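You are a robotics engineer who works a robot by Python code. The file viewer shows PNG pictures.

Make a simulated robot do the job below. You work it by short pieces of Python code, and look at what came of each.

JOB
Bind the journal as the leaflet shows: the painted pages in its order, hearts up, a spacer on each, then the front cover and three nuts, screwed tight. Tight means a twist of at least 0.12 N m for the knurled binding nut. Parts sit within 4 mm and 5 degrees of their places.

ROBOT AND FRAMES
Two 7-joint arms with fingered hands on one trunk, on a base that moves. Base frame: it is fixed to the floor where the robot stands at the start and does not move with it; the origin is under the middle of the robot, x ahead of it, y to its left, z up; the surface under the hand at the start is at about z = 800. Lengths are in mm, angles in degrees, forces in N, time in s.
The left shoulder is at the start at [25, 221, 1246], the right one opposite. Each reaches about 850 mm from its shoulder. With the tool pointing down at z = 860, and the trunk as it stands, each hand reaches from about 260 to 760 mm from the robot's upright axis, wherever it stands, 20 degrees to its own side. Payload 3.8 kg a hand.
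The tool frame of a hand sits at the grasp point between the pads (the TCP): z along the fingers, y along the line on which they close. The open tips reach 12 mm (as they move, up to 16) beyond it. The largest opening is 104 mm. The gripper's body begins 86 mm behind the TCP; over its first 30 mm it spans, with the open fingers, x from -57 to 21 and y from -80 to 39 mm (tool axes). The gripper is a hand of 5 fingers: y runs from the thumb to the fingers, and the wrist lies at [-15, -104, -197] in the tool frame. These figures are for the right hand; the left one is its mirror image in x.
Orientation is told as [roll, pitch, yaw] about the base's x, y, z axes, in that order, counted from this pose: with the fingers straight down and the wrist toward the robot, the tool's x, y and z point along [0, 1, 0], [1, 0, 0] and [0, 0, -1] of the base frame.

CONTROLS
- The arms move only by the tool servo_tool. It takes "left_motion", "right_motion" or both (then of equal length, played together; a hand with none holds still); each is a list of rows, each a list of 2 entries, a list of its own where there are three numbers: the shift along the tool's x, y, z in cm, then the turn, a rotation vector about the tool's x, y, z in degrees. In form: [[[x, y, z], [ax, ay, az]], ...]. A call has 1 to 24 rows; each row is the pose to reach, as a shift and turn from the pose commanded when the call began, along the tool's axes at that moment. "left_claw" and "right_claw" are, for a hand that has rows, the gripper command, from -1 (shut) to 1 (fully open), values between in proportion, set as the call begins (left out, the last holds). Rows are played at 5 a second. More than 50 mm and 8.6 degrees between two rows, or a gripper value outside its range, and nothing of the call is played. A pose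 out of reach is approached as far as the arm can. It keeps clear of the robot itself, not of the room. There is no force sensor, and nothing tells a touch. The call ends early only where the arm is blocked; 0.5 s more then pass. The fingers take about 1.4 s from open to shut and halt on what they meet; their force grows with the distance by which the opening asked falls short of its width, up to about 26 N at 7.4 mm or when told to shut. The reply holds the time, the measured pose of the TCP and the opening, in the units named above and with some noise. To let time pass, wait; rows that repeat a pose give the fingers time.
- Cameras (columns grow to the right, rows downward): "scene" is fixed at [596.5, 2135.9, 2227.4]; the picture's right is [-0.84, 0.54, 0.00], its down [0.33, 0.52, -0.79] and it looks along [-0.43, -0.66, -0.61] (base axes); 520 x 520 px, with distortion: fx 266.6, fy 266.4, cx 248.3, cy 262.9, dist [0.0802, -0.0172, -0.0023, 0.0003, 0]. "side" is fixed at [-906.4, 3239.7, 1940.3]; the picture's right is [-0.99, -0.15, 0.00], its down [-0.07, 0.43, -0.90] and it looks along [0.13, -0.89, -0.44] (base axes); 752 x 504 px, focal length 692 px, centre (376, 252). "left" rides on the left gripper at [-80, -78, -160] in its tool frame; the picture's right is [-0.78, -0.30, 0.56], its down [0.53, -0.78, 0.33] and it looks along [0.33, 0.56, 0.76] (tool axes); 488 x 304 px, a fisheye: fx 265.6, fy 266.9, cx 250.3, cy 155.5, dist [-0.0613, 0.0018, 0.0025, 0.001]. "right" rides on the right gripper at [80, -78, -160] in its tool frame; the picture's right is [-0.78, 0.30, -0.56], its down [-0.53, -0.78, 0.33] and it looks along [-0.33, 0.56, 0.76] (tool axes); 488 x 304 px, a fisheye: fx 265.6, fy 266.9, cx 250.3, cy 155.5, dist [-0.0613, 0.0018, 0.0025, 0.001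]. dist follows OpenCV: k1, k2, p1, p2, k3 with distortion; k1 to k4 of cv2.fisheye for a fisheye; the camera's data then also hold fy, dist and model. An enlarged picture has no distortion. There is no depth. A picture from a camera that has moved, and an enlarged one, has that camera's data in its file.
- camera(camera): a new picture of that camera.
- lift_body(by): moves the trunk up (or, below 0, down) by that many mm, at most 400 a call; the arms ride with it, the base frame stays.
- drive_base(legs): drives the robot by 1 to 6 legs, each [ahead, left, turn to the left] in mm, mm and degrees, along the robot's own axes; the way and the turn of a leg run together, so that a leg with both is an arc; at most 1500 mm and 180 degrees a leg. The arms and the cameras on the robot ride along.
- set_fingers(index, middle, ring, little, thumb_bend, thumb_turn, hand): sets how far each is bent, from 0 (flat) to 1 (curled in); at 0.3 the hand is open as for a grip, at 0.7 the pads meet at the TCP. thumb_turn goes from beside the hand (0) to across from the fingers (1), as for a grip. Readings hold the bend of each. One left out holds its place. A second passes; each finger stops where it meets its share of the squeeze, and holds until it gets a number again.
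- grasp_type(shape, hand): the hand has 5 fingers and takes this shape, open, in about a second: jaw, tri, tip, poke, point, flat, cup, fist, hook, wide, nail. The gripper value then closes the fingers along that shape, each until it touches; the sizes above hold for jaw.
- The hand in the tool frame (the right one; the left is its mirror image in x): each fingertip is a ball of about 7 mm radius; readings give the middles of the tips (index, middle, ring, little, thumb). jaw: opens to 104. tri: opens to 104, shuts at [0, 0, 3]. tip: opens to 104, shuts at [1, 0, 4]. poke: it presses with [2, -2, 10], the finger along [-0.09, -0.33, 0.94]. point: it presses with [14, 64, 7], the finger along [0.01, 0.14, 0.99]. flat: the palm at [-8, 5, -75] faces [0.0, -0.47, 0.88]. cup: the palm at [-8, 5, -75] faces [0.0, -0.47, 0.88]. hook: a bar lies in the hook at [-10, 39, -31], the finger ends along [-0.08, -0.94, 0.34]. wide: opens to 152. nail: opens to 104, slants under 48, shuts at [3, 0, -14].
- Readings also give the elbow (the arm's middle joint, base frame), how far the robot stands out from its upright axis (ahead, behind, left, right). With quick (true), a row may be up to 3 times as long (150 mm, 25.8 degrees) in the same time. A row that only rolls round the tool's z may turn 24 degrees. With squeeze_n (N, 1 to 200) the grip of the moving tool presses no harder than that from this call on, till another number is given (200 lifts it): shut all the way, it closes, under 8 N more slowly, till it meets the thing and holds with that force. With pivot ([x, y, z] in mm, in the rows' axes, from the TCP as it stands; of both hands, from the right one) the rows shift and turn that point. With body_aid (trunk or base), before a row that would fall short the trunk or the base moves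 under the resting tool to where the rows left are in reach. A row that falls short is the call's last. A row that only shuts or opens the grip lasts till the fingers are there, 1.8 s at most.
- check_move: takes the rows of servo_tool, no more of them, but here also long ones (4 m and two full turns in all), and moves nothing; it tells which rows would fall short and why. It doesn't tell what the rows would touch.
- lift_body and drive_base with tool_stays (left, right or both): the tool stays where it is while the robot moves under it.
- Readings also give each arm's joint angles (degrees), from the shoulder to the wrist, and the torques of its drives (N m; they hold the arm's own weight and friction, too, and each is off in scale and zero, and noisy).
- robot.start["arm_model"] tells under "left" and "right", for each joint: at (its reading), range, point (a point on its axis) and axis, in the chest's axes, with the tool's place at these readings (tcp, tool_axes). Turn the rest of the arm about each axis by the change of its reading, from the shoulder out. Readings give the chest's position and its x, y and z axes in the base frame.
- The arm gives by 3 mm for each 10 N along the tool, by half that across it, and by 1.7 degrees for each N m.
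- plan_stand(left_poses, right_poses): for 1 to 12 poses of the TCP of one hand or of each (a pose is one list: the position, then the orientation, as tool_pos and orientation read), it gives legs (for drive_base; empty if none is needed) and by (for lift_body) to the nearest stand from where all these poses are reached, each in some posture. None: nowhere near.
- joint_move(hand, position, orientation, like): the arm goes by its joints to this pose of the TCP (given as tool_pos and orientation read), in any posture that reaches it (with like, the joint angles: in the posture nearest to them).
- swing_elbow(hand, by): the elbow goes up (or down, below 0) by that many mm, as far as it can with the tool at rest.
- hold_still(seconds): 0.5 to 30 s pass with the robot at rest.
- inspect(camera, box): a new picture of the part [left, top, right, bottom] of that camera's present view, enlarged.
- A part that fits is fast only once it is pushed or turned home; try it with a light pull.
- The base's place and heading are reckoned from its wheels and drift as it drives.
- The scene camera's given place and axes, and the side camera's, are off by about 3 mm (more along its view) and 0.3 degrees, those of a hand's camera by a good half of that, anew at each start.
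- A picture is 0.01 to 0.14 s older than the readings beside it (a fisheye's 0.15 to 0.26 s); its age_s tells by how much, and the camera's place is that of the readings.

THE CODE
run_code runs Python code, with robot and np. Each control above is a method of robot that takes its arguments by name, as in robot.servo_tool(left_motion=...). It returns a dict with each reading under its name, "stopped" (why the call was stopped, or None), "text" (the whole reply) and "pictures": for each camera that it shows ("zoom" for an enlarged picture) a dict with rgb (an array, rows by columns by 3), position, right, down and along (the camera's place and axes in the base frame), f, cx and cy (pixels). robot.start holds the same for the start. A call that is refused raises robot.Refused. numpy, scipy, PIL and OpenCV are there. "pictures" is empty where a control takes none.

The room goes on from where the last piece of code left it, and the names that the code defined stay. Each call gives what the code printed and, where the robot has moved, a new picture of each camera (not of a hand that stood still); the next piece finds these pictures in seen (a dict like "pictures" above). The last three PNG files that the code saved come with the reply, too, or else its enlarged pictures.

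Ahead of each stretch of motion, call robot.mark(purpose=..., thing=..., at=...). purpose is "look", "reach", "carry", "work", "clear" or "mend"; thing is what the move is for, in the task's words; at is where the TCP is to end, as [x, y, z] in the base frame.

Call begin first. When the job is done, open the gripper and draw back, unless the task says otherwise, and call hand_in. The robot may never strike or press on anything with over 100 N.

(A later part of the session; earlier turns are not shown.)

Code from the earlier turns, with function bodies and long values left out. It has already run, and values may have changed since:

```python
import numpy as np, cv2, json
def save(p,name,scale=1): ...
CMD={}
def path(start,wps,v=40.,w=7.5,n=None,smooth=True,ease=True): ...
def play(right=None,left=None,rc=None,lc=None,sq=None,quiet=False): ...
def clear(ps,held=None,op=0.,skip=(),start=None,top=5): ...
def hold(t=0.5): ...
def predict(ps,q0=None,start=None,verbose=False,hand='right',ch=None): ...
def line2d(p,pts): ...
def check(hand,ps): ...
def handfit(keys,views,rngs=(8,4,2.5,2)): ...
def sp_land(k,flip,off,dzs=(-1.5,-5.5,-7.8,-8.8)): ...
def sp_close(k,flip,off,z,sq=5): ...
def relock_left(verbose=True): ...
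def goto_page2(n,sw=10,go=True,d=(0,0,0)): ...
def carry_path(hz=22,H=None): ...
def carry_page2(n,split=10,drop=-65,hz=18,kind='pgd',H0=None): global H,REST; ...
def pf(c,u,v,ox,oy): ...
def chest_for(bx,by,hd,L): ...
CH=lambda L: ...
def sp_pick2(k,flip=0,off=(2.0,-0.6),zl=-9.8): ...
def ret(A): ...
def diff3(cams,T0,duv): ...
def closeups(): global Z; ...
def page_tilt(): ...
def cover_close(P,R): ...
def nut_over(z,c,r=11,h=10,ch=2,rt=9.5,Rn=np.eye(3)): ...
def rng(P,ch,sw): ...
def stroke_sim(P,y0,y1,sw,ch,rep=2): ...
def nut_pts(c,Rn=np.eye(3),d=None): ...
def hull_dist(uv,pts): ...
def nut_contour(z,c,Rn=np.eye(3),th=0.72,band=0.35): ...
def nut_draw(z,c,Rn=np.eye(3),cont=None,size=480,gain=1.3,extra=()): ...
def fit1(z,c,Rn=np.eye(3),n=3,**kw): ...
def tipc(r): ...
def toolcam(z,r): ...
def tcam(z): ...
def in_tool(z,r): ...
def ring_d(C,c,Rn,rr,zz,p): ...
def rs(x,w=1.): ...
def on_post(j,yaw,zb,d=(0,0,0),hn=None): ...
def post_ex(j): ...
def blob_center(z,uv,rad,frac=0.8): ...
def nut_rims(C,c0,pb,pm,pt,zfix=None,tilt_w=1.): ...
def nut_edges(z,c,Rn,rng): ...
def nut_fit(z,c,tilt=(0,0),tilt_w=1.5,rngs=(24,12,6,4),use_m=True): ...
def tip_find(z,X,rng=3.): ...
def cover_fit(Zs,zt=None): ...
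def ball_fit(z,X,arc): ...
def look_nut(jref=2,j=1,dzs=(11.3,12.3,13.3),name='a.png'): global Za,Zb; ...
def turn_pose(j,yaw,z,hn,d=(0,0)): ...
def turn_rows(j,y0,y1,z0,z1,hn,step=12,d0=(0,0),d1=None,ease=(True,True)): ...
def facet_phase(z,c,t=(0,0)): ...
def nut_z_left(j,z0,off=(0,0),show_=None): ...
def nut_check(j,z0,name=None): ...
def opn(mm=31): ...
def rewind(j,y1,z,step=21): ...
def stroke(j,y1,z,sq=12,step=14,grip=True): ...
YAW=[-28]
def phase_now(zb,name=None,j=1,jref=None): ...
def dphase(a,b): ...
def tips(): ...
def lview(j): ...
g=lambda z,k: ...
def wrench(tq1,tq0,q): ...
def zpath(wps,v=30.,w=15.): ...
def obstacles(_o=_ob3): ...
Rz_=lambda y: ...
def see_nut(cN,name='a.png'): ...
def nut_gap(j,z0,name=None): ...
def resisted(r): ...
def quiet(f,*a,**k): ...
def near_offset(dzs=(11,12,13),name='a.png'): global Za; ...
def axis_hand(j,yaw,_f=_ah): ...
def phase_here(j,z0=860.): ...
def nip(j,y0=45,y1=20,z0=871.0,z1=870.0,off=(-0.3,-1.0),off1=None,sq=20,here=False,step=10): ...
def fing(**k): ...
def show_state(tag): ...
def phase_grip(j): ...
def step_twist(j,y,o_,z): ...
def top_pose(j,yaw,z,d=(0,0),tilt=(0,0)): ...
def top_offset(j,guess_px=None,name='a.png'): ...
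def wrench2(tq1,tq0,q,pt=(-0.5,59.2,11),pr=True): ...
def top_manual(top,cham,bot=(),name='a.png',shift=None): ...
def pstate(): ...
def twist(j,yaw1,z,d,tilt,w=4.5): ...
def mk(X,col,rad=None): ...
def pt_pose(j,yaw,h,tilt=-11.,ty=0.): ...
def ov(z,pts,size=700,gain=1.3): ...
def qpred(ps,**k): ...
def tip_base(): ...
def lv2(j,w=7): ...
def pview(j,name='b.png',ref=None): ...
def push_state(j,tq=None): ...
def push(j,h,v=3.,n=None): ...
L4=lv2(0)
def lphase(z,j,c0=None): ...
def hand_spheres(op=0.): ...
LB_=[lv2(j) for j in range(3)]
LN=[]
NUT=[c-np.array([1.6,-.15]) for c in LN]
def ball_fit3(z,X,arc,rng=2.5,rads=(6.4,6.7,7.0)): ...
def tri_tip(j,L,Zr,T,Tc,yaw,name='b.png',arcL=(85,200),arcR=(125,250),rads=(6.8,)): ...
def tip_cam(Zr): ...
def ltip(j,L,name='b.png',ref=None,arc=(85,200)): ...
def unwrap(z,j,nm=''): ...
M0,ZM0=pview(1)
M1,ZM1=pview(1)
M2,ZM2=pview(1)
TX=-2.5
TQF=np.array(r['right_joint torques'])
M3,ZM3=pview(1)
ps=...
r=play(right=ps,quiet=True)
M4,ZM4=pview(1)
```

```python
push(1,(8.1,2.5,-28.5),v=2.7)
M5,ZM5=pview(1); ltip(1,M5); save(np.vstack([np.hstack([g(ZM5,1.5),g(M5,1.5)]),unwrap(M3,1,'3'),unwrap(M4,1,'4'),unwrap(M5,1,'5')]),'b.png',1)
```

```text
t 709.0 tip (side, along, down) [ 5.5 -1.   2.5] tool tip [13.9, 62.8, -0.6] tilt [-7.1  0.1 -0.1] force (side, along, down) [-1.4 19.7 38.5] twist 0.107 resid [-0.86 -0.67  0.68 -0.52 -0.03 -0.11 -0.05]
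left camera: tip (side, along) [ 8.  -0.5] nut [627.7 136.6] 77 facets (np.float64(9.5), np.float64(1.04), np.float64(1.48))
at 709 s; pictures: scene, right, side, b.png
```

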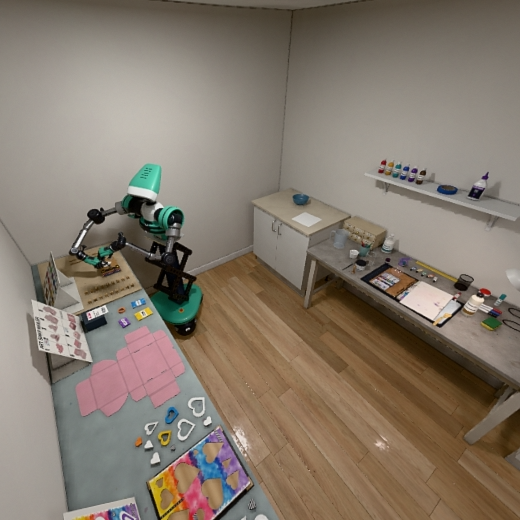

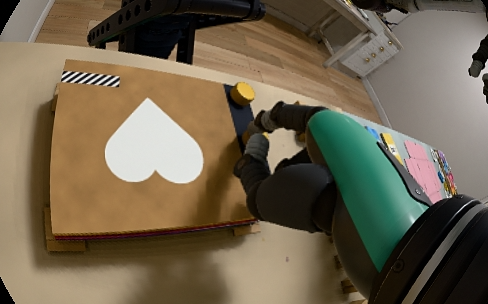

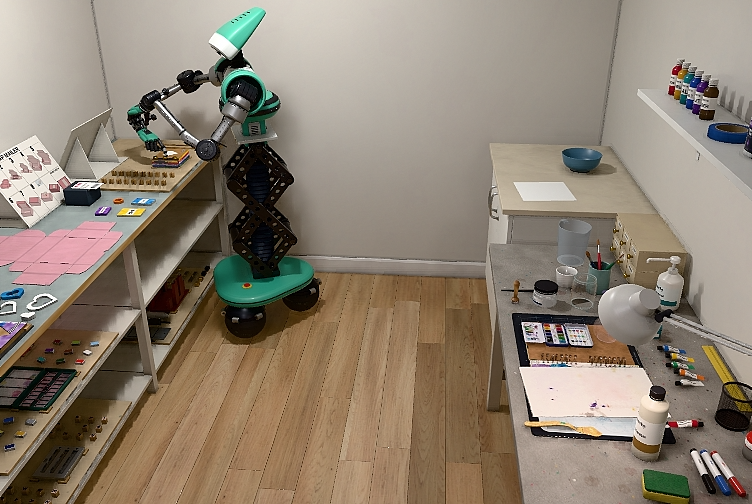

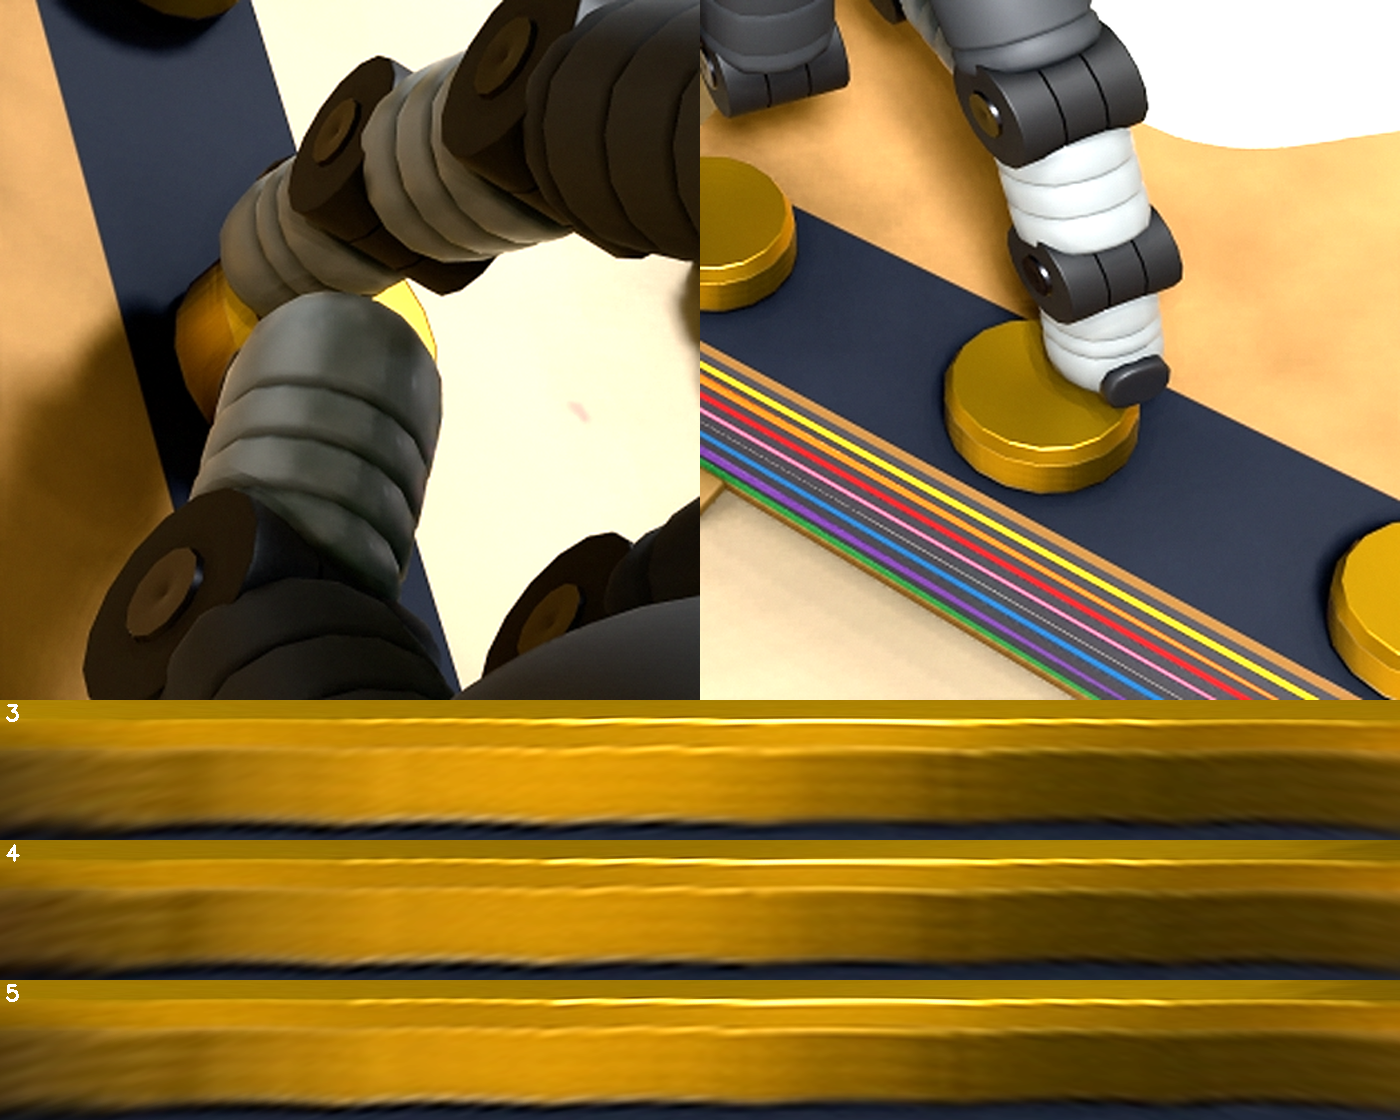

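```python
c,t,n,ph=lphase(LB_[0],0,LN[0]); L5=lv2(0); c5,t,n,ph=lphase(L5,0,LN[0]); print('near nut now',c5,'middle now',lphase(M5,1,LN[1])[0],'middle unloaded',lphase(M3,1,LN[1])[0])
shift=lphase(M3,1,LN[1])[0][:2]-LN[1]; print('book shift',shift)
LN[0]=LN[0]+shift; NUT[0]=LN[0]-np.array([1.6,-.15])
ps=[pt_pose(1,150,(8.0,0,-16),TX),pt_pose(1,150,(8.0,-2,-2),TX)]
ps+=path(ps[-1],[pt_pose(1,154,(8,0,12),TX),pt_pose(0,208,(8,-5,12),TX),pt_pose(0,214,(8.0,-3.8,3),TX)],v=16,w=7); o=predict(ps); clear(ps[2:],top=8,start=ps[1])
predict(ps+path(ps[-1],[pt_pose(0,214,(8,3,-29),TX)],v=4))
clear([pt_pose(0,214,(8,0,-3),TX-5)],start=pt_pose(0,214,(8,0,0),TX),top=7)
```

```text
near nut now [578.03 133.39 860.  ] middle now [627.71 136.65 860.  ] middle unloaded [627.42 135.27 860.  ]
book shift [-0.98  0.16]
predict: margin 14 (joint 6, row 13) wall 226 elbow z min 1197 max step 6 end [  86   26 -107   72  113 -101 -144] [ 594  -35 1205]
clear: hand-nut1 1@0.2, hand-post0 6@0.2, hand-post-1 7@11.0, hand-stack 11@0.2, hand-spine 11@0.2, hand-lefthand 13@11.0, hand-nut2 22@0.2, hand-post1 26@0.2
predict: margin 14 (joint 6, row 13) wall 226 elbow z min 1190 max step 6 end [  83   26 -108   71  112  -99 -145] [ 591  -32 1190]
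clear: hand-post-1 2@1.0, hand-stack 8@1.0, hand-spine 8@1.0, hand-nut1 12@1.0, hand-lefthand 16@0.2, hand-post0 18@1.0, hand-nut2 33@1.0
at 709 s; pictures: 1469_zoom.png
```

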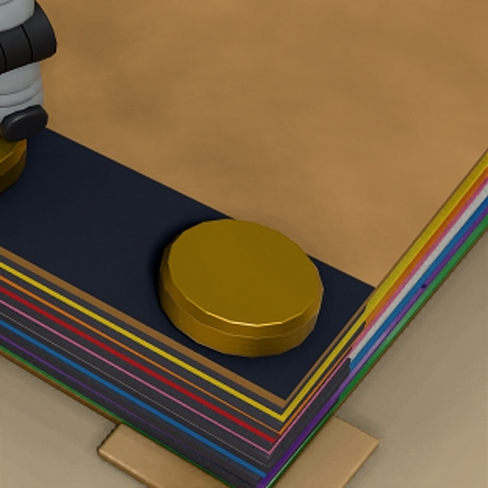

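```python
ps=[pt_pose(1,150,(8.0,0,-16),TX),pt_pose(1,150,(8.0,-2,-2),TX)]
ps+=path(ps[-1],[pt_pose(1,154,(8,0,12),TX),pt_pose(0,206,(8,-5,12),TX),pt_pose(0,212,(8.0,-3.8,2.5),TX)],v=16,w=7); o=predict(ps); clear(ps[2:],top=6,start=ps[1])
robot.mark(purpose='reach',thing='near binding nut',at=[float(x) for x in ps[-1][0]])
r=play(right=ps); YAW[0]=212; TQF=np.array(r['right_joint torques']); push_state(0); N0,ZN0=pview(0,'c.png'); h=tri_tip(0,N0,ZN0,tip_base(),tip_cam(ZN0),212,name='b.png',arcL=(20,170))
```

```text
predict: margin 14 (joint 6, row 13) wall 226 elbow z min 1197 max step 6 end [  86   27 -106   72  114 -101 -143] [ 594  -38 1204]
clear: hand-nut1 1@0.2, hand-post0 6@0.2, hand-post-1 7@11.0, hand-stack 11@0.2, hand-spine 11@0.2, hand-lefthand 19@11.0
t=712.1 stopped=None
 right: pos [630.0, 171.8, 876.5] rpy [0.1, -2.8, -148.2] open 0.3 q [83.2, 26.4, -106.1, 70.8, 112.4, -99.7, -143.2] el [588.7, -32.8, 1192.9] wall 347
   err [ 1.68 -0.44 -1.11] rot [-0.24  0.2  -0.2 ] tq [16.23, 0.21, 4.83, 1.14, 0.58, -0.66, -0.02]
 chest [174.1, 130.6, 1249.3]
t 712.1 tip (side, along, down) [ 9.1 -4.5 -3.1] tool tip [14.3, 62.1, -0.5] tilt [-2.8  0.1  0.2] force (side, along, down) [0. 0. 0.] twist 0.0 resid [0. 0. 0. 0. 0. 0. 0.]
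left [ 9.3 -3.3 -3.3] 71 right [ 9.7 -6.7 -3.3] 21 both [ 9.5 -4.  -1.7] resid 1.5
at 712 s; pictures: scene, right, side, c.png, b.png
```

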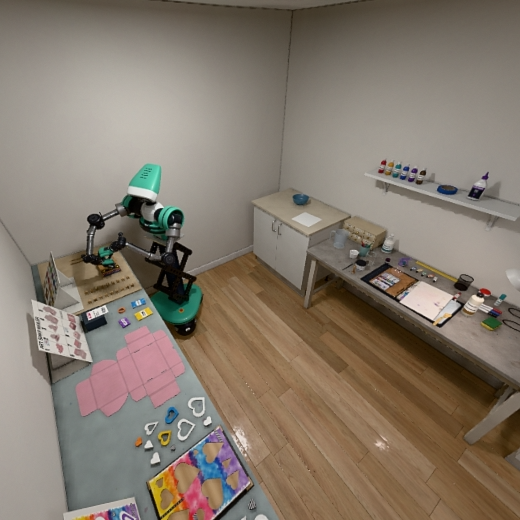

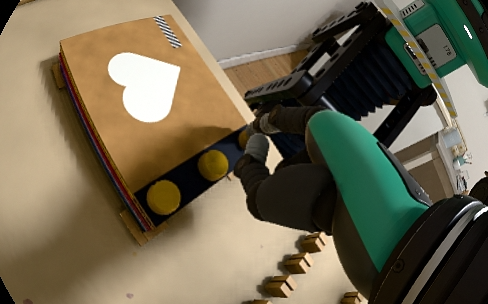

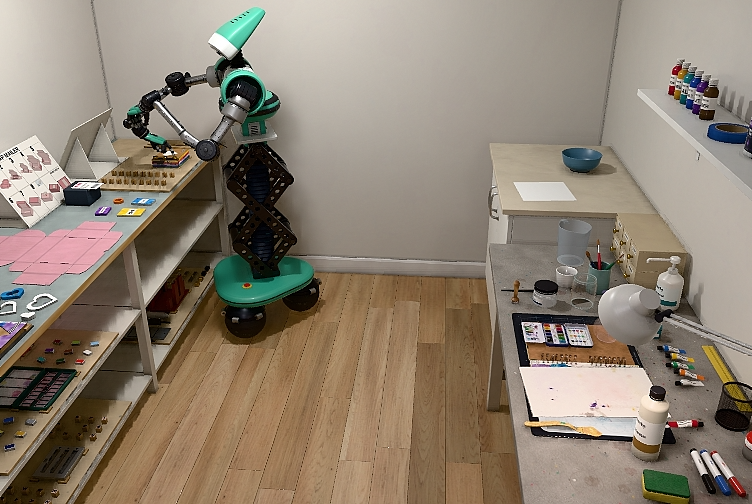

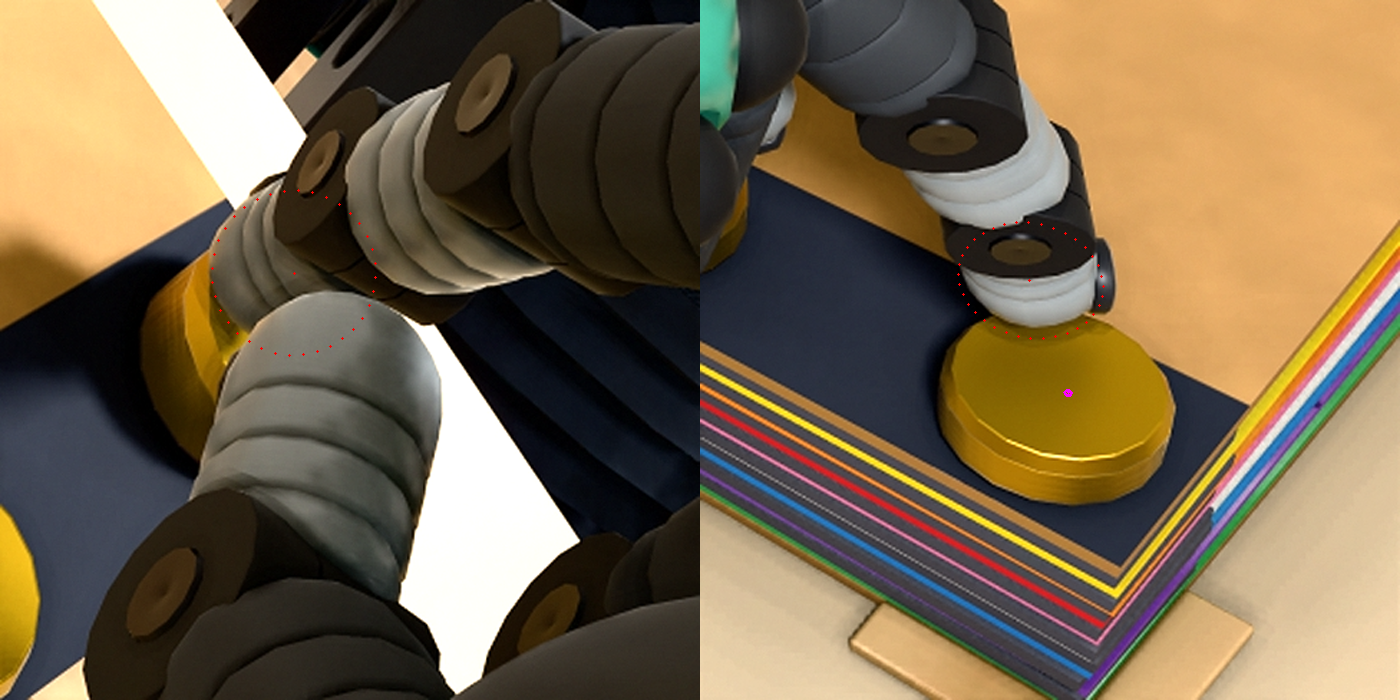

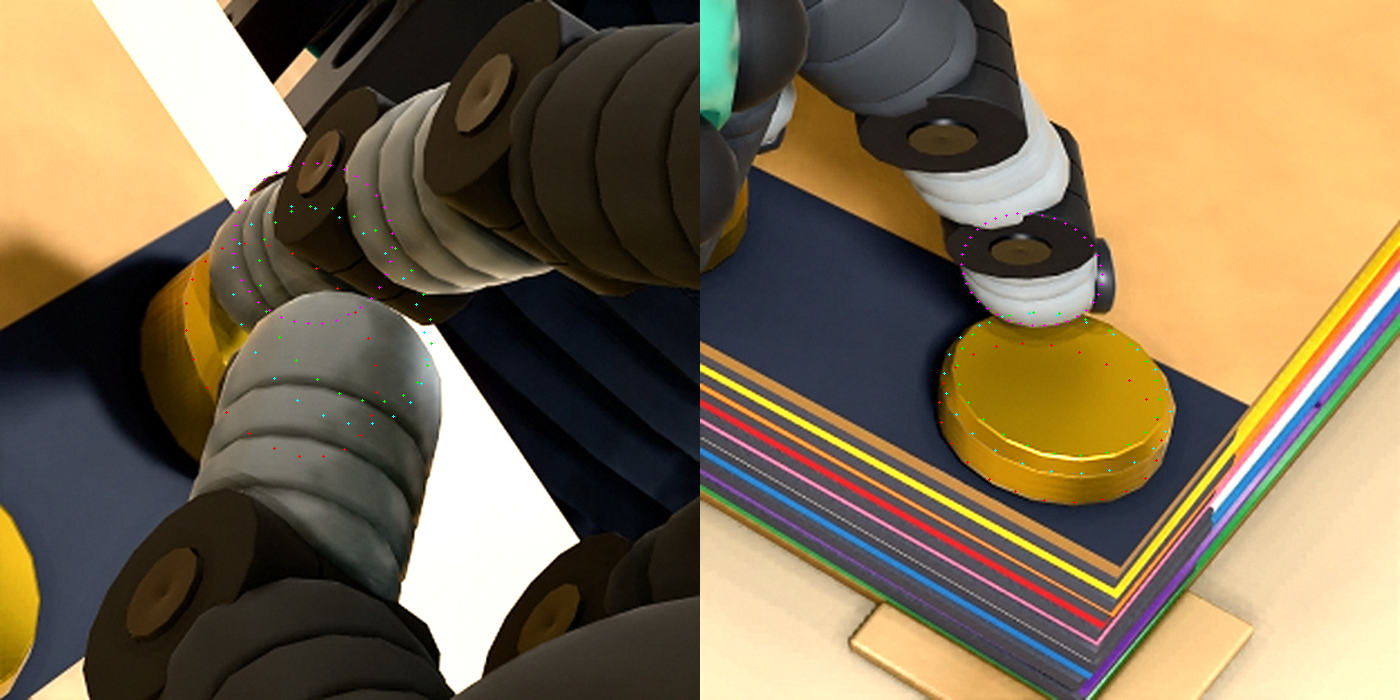

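```python
robot.mark(purpose='work',thing='near binding nut',at=[float(x) for x in pt_pose(0,212,(7,1,-28),TX)[0]])
ps=path(CMD['right'],[pt_pose(0,212,(6.9,-4.6,-2.5),TX),pt_pose(0,212,(7.0,-3.1,-10.5),TX),pt_pose(0,212,(7.0,-1.2,-19),TX)],v=4); r=play(right=ps,quiet=True); push_state(0)
N1,ZN1=pview(0); ltip(0,N1,arc=(20,170)); save(np.vstack([np.hstack([g(ZN1,1.5),g(N1,1.5)]),unwrap(L4,0,'L4'),unwrap(N0,0,'0'),unwrap(N1,0,'1')]),'b.png',1)
```

```text
t 713.9 tip (side, along, down) [ 7.1 -1.3  2.1] tool tip [14.2, 64.4, -0.9] tilt [-5.2  0.5  0.2] force (side, along, down) [-0.3 11.3 23.9] twist 0.08 resid [-0.03 -0.76 -0.02  0.08 -0.06 -0.07 -0.05]
left camera: tip (side, along) [ 6.8 -2.9] nut [577.7 131.2] 66 facets (np.float64(4.5), np.float64(1.08), np.float64(1.42))
at 714 s; pictures: scene, right, side, b.png
```

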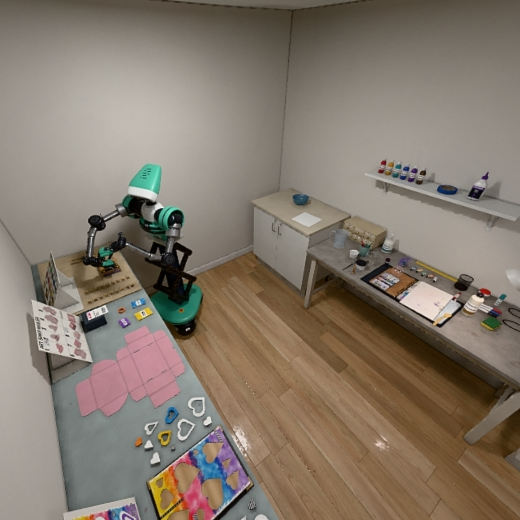

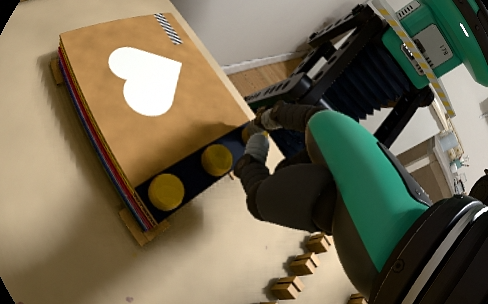

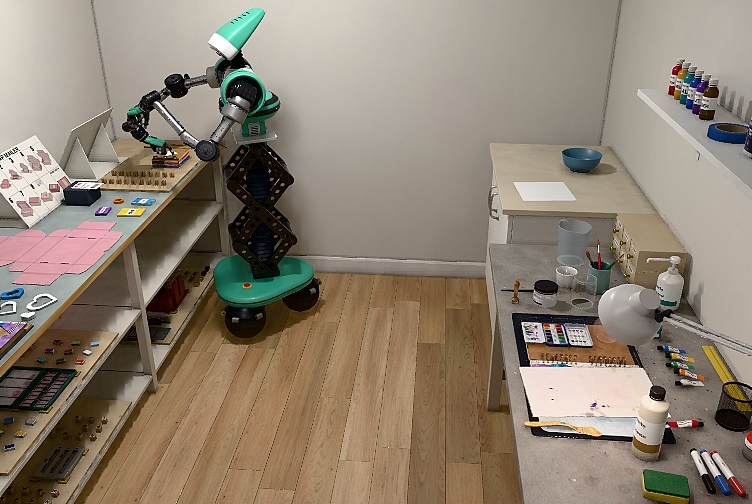

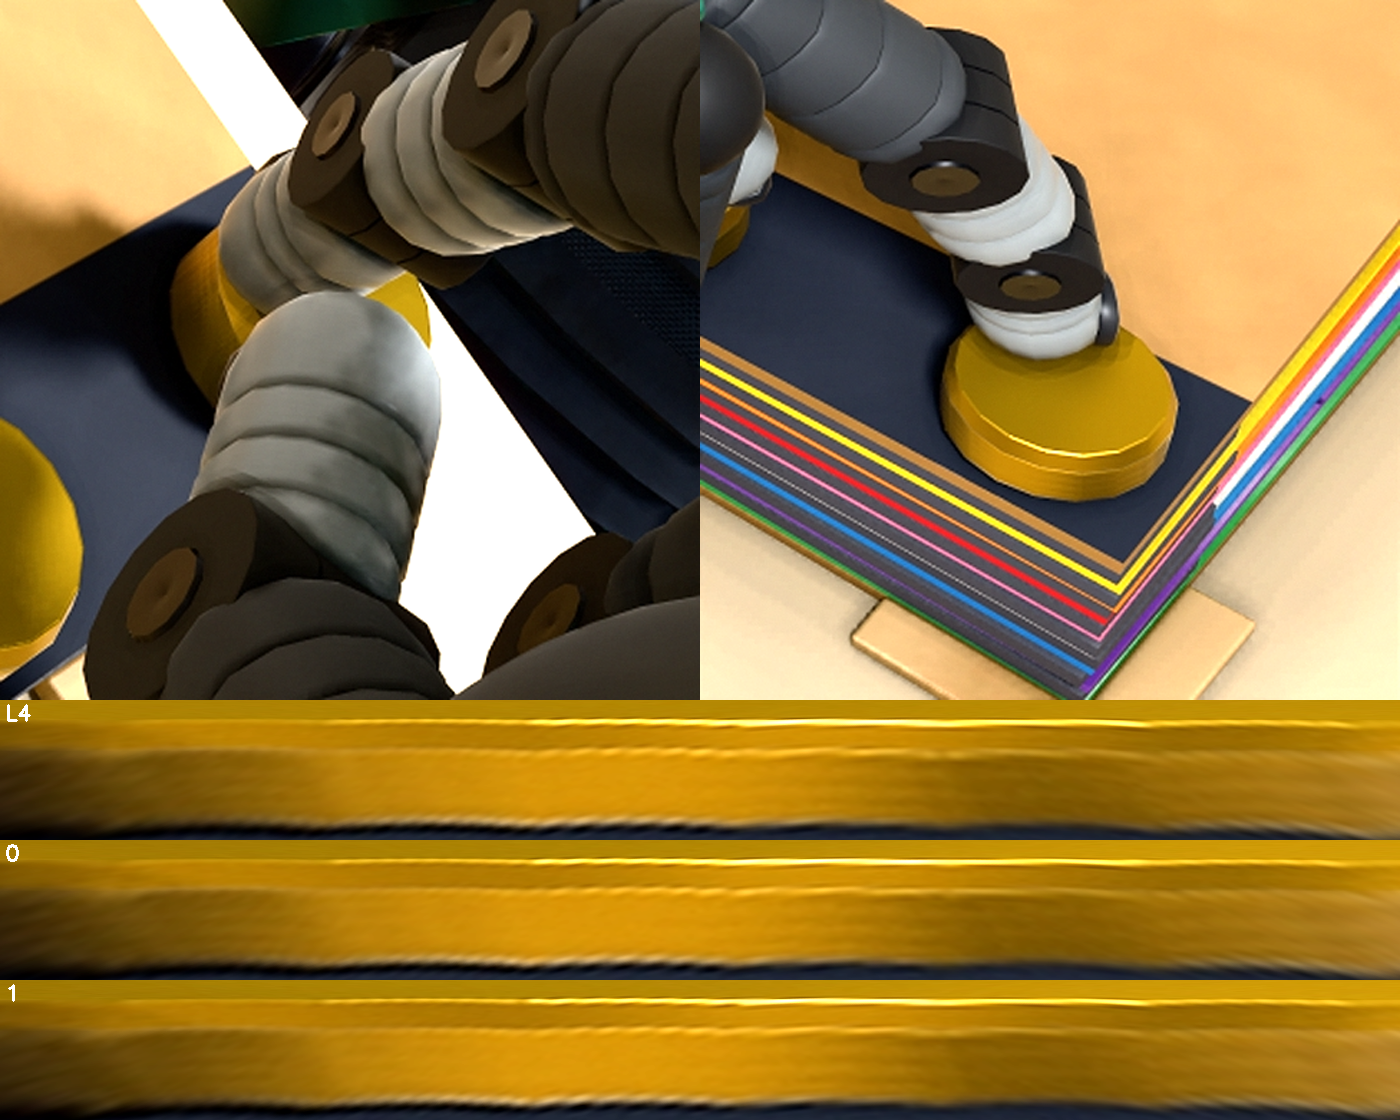

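```python
push(0,(7.8,2.3,-29.5),v=3.7)
N2,ZN2=pview(0); ltip(0,N2,arc=(20,170)); save(np.vstack([np.hstack([g(ZN2,1.5),g(N2,1.5)]),unwrap(N0,0,'0'),unwrap(N1,0,'1'),unwrap(N2,0,'2')]),'b.png',1)
```

```text
t 715.3 tip (side, along, down) [ 6.4 -2.4  3. ] tool tip [13.9, 62.7, 0.2] tilt [-7.2  0.7 -0.2] force (side, along, down) [-1.5 19.3 41.8] twist 0.12 resid [-0.54 -0.84  0.28 -0.36 -0.03 -0.13 -0.09]
left camera: tip (side, along) [ 6.3 -2.4] nut [577.7 130.4] 65 facets (np.float64(4.5), np.float64(1.24), np.float64(1.47))
at 715 s; pictures: scene, side, b.png
```

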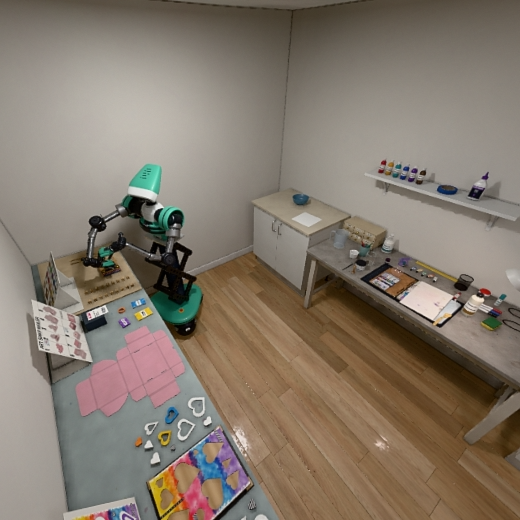

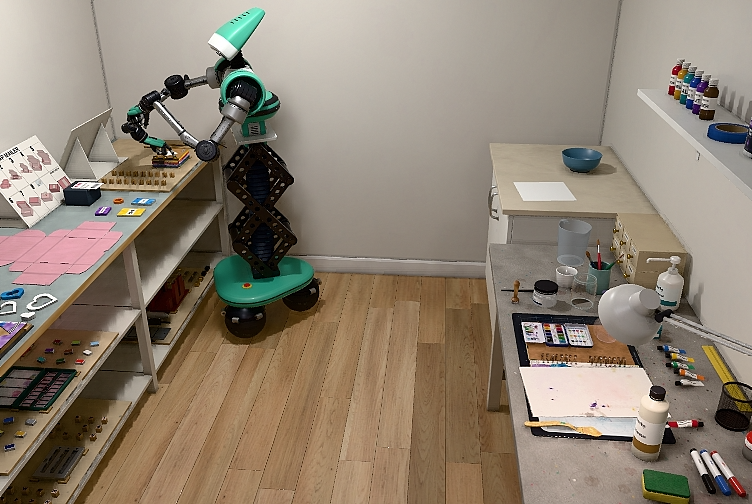

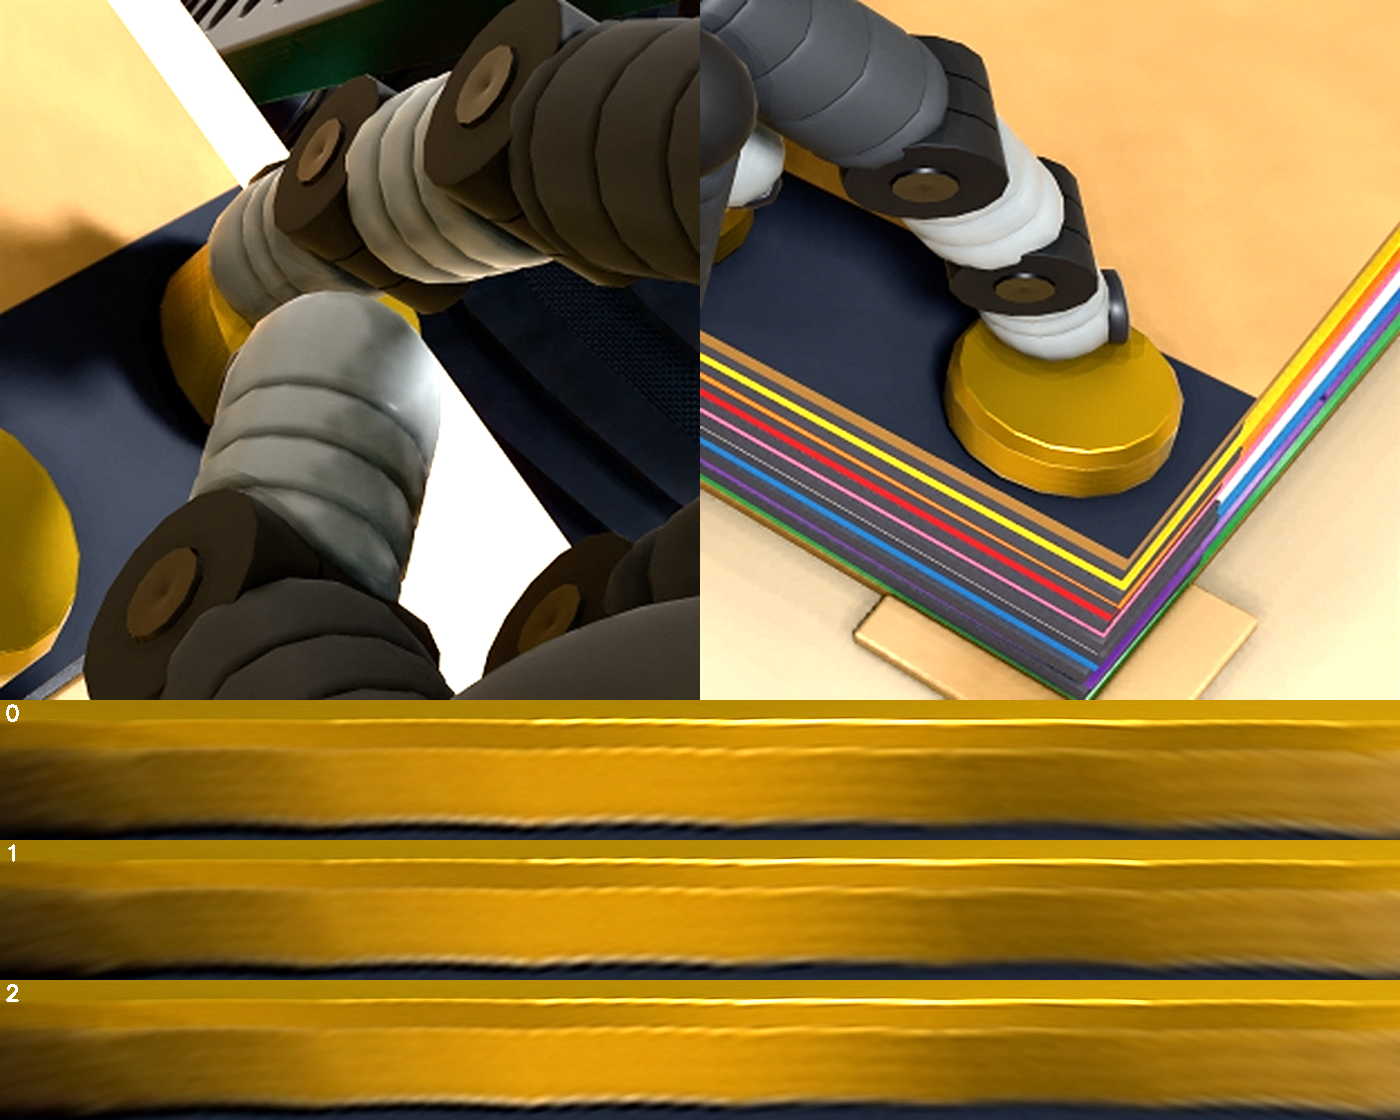

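```python
push(0,(9.8,4.4,-28),v=2,n=2)
N3,ZN3=pview(0); ltip(0,N3,arc=(20,170)); save(np.vstack([np.hstack([g(ZN3,1.5),g(N3,1.5)]),unwrap(N0,0,'0'),unwrap(N2,0,'2'),unwrap(N3,0,'3')]),'b.png',1)
```

```text
t 716.2 tip (side, along, down) [ 7.2 -0.8  2.7] tool tip [13.3, 60.6, 0.0] tilt [-7.2  0.7 -0.2] force (side, along, down) [-1.3 18.3 41.9] twist 0.131 resid [-0.22  0.06  0.25  0.12 -0.07  0.    0.04]
left camera: tip (side, along) [ 6.4 -2.2] nut [577.8 130.6] 70 facets (np.float64(4.0), np.float64(1.23), np.float64(1.48))
at 716 s; pictures: scene, right, side, b.png
```

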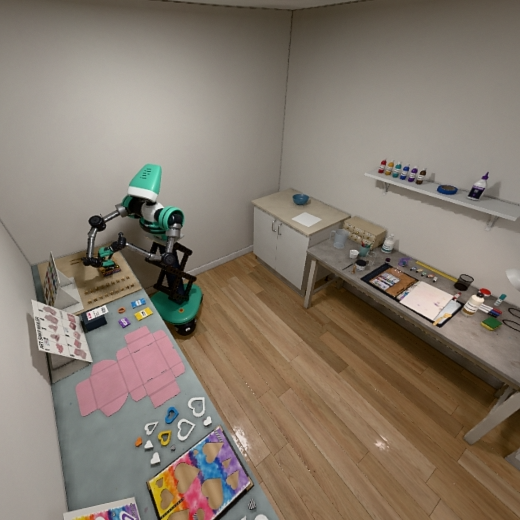

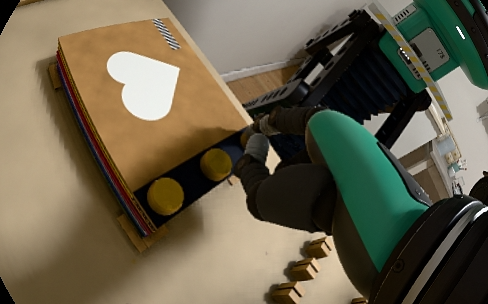

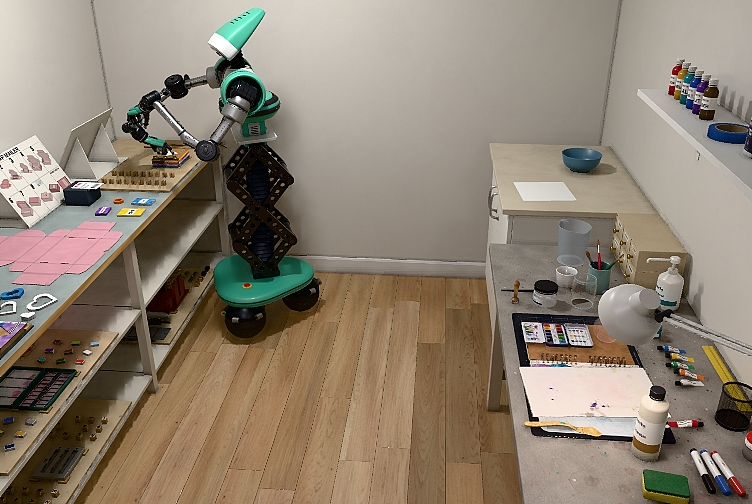

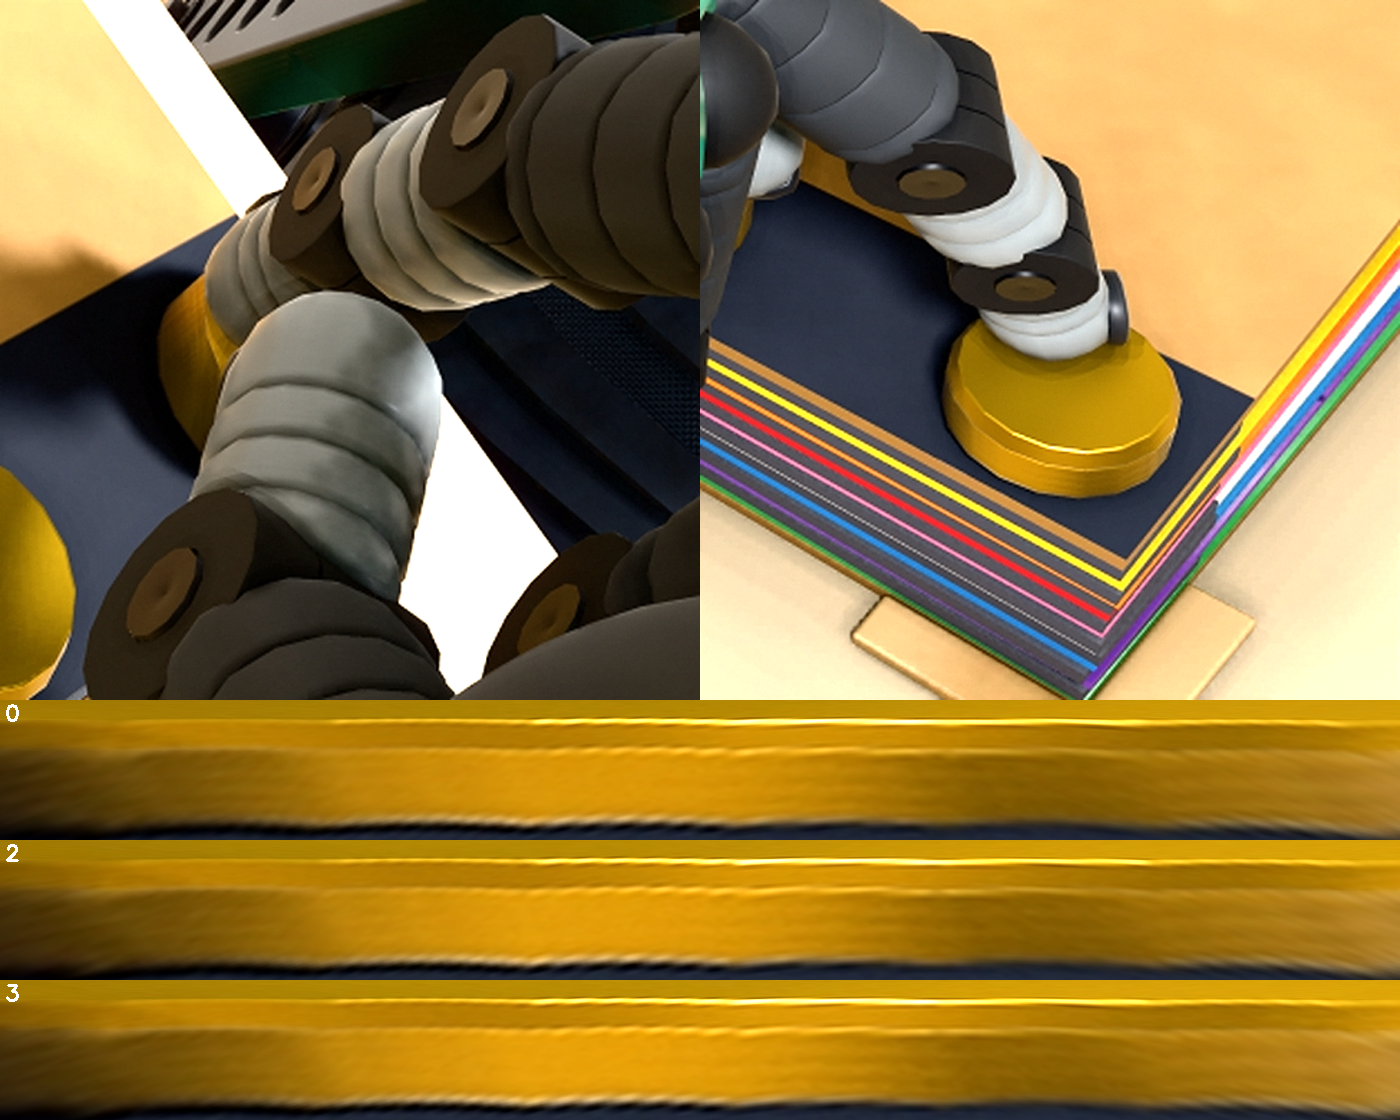

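```python
TX=-3.5
robot.mark(purpose='work',thing='near binding nut',at=[float(x) for x in pt_pose(0,212,(8.5,3,-27),TX)[0]])
ps=[pt_pose(0,212,(8.2,-0.5,-15),-2.8),pt_pose(0,212,(7.6,-3,-2),-3.2),pt_pose(0,212,(8.4,-3.6,3),TX),pt_pose(0,212,(8.5,-3.6,2),TX)]
r=play(right=ps,quiet=True); print(TQF); TQ_old=TQF; TQF=np.array(r['right_joint torques']); print(TQF); h,F=push_state(0); N4,ZN4=pview(0); hh=tri_tip(0,N4,ZN4,tip_base(),tip_cam(ZN4),212,name='b.png',arcL=(20,170))
```

```text
[16.23  0.21  4.83  1.14  0.58 -0.66 -0.02]
[16.93  0.41  4.94  1.35  0.51 -0.67 -0.03]
t 717.5 tip (side, along, down) [ 7.5 -4.3 -2.6] tool tip [13.2, 62.0, 1.5] tilt [-3.5 -0.   0.2] force (side, along, down) [0. 0. 0.] twist 0.0 resid [0. 0. 0. 0. 0. 0. 0.]
left [ 5.6 -6.4 -1.2] 81 right [ 5.9 -5.5 -1.2] 36 both [ 5.8 -6.2 -1.4] resid 0.56
at 717 s; pictures: scene, right, side, b.png
```

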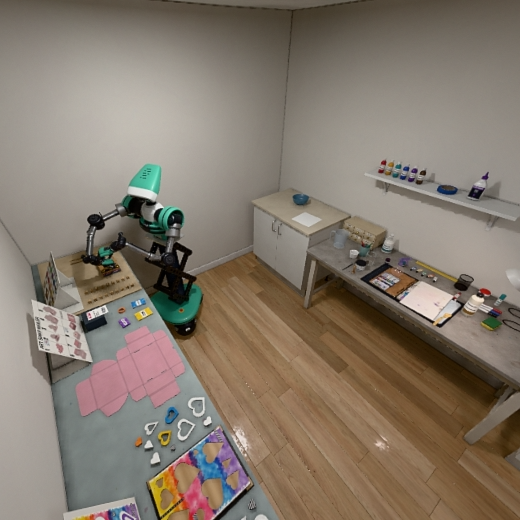

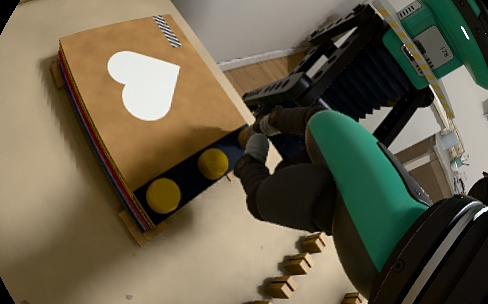

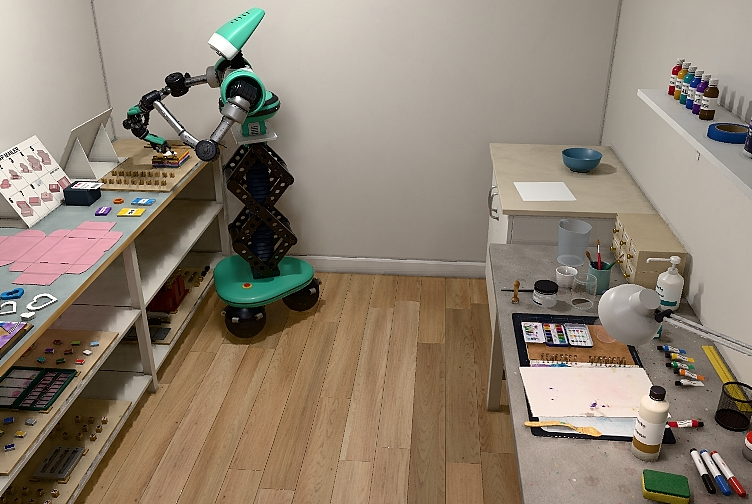

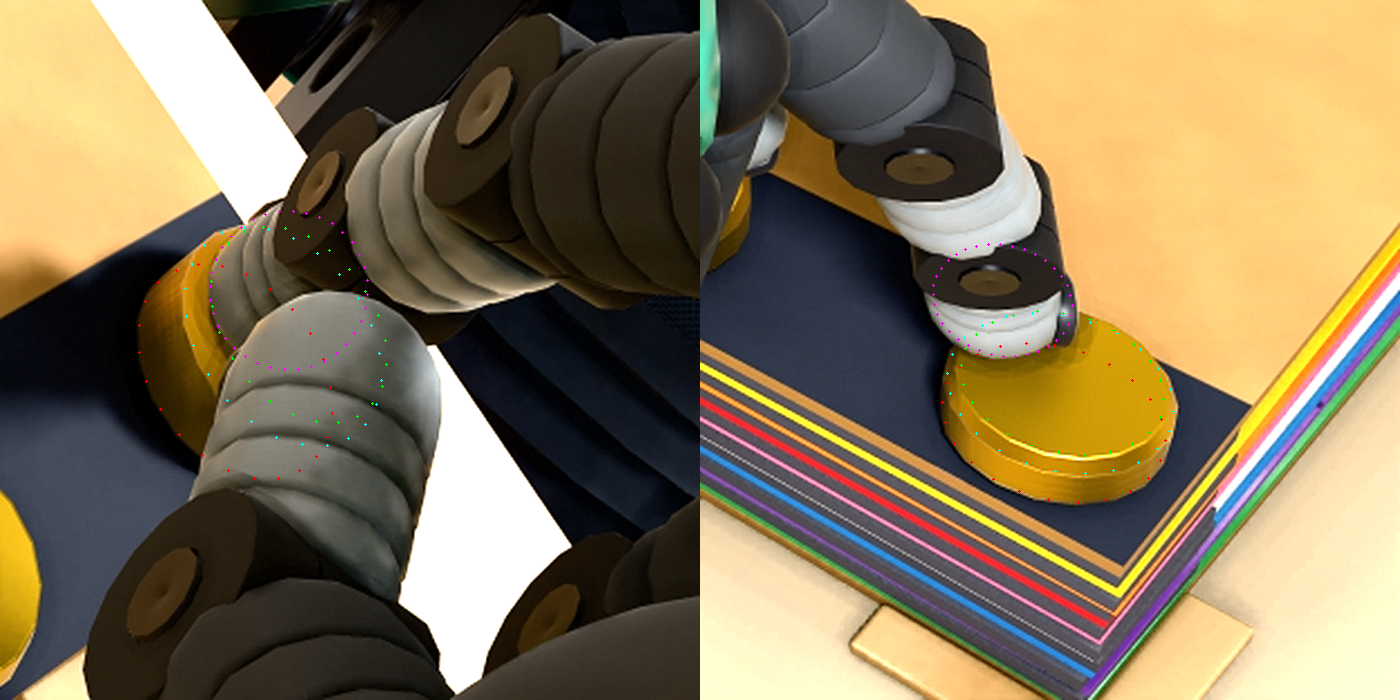

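```python
r=hold(0.5); TQF=(TQF+np.array(r['right_joint torques']))/2; print(TQF); h,F=push_state(0); N4,ZN4=pview(0); hh=tri_tip(0,N4,ZN4,tip_base(),tip_cam(ZN4),212,name='b.png',arcL=(20,170))
```

```text
[16.77 -0.02  4.92  1.    0.54 -0.71 -0.05]
t 718.0 tip (side, along, down) [ 8.5 -3.6 -4.3] tool tip [14.1, 63.0, -0.3] tilt [-3.5 -0.   0.2] force (side, along, down) [-0.  0.  0.] twist -0.0 resid [-0.15 -0.42 -0.02 -0.36  0.02 -0.04 -0.02]
left [ 6.9 -4.  -3.3] 70 right [ 6.1 -1.1 -3.3] 38 both [ 6.5 -3.6 -5. ] resid 1.02
at 718 s; pictures: scene, side, b.png
```

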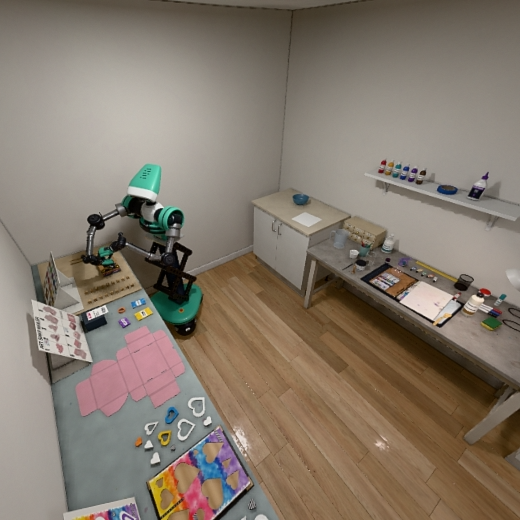

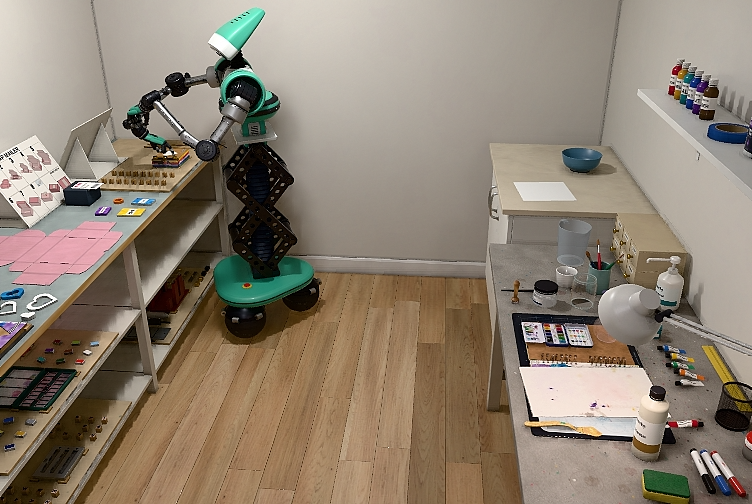

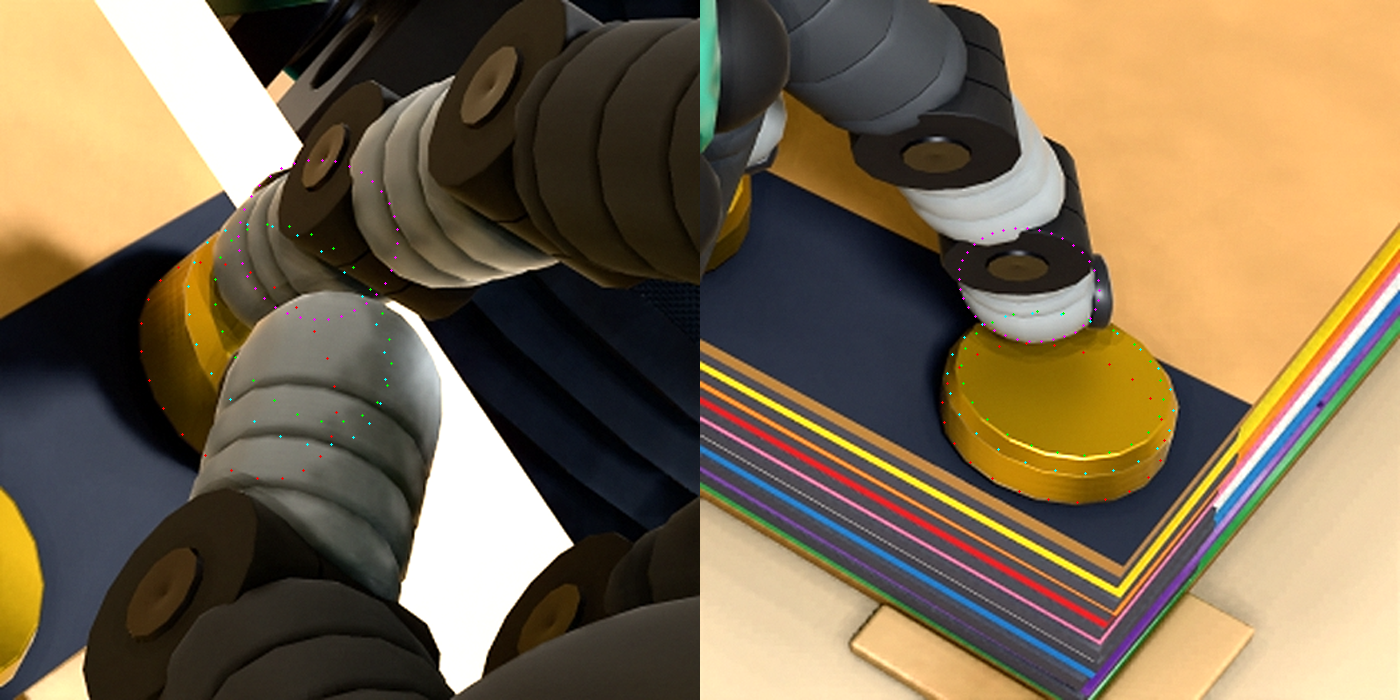

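```python
ps=path(CMD['right'],[pt_pose(0,212,(9.9,-2.4,0.5),TX),pt_pose(0,212,(10.0,-2.2,-2.5),TX),pt_pose(0,212,(10.1,-0.6,-11),TX)],v=3); r=play(right=ps,quiet=True); push_state(0)
N5,ZN5=pview(0); ltip(0,N5,arc=(20,170)); save(np.vstack([np.hstack([g(ZN5,1.5),g(N5,1.5)]),unwrap(N0,0,'0'),unwrap(N5,0,'5')]),'b.png',1)
```

```text
t 719.5 tip (side, along, down) [10.5  0.   2.7] tool tip [14.0, 63.9, -0.1] tilt [-5.1  0.2  0.2] force (side, along, down) [ 0.8  6.1 13.8] twist 0.064 resid [-0.18 -0.53  0.05 -0.17 -0.05 -0.04  0.01]
left camera: tip (side, along) [ 8.7 -1.1] nut [577.8 131. ] 70 facets (np.float64(4.5), np.float64(1.19), np.float64(1.45))
at 720 s; pictures: scene, right, side, b.png
```

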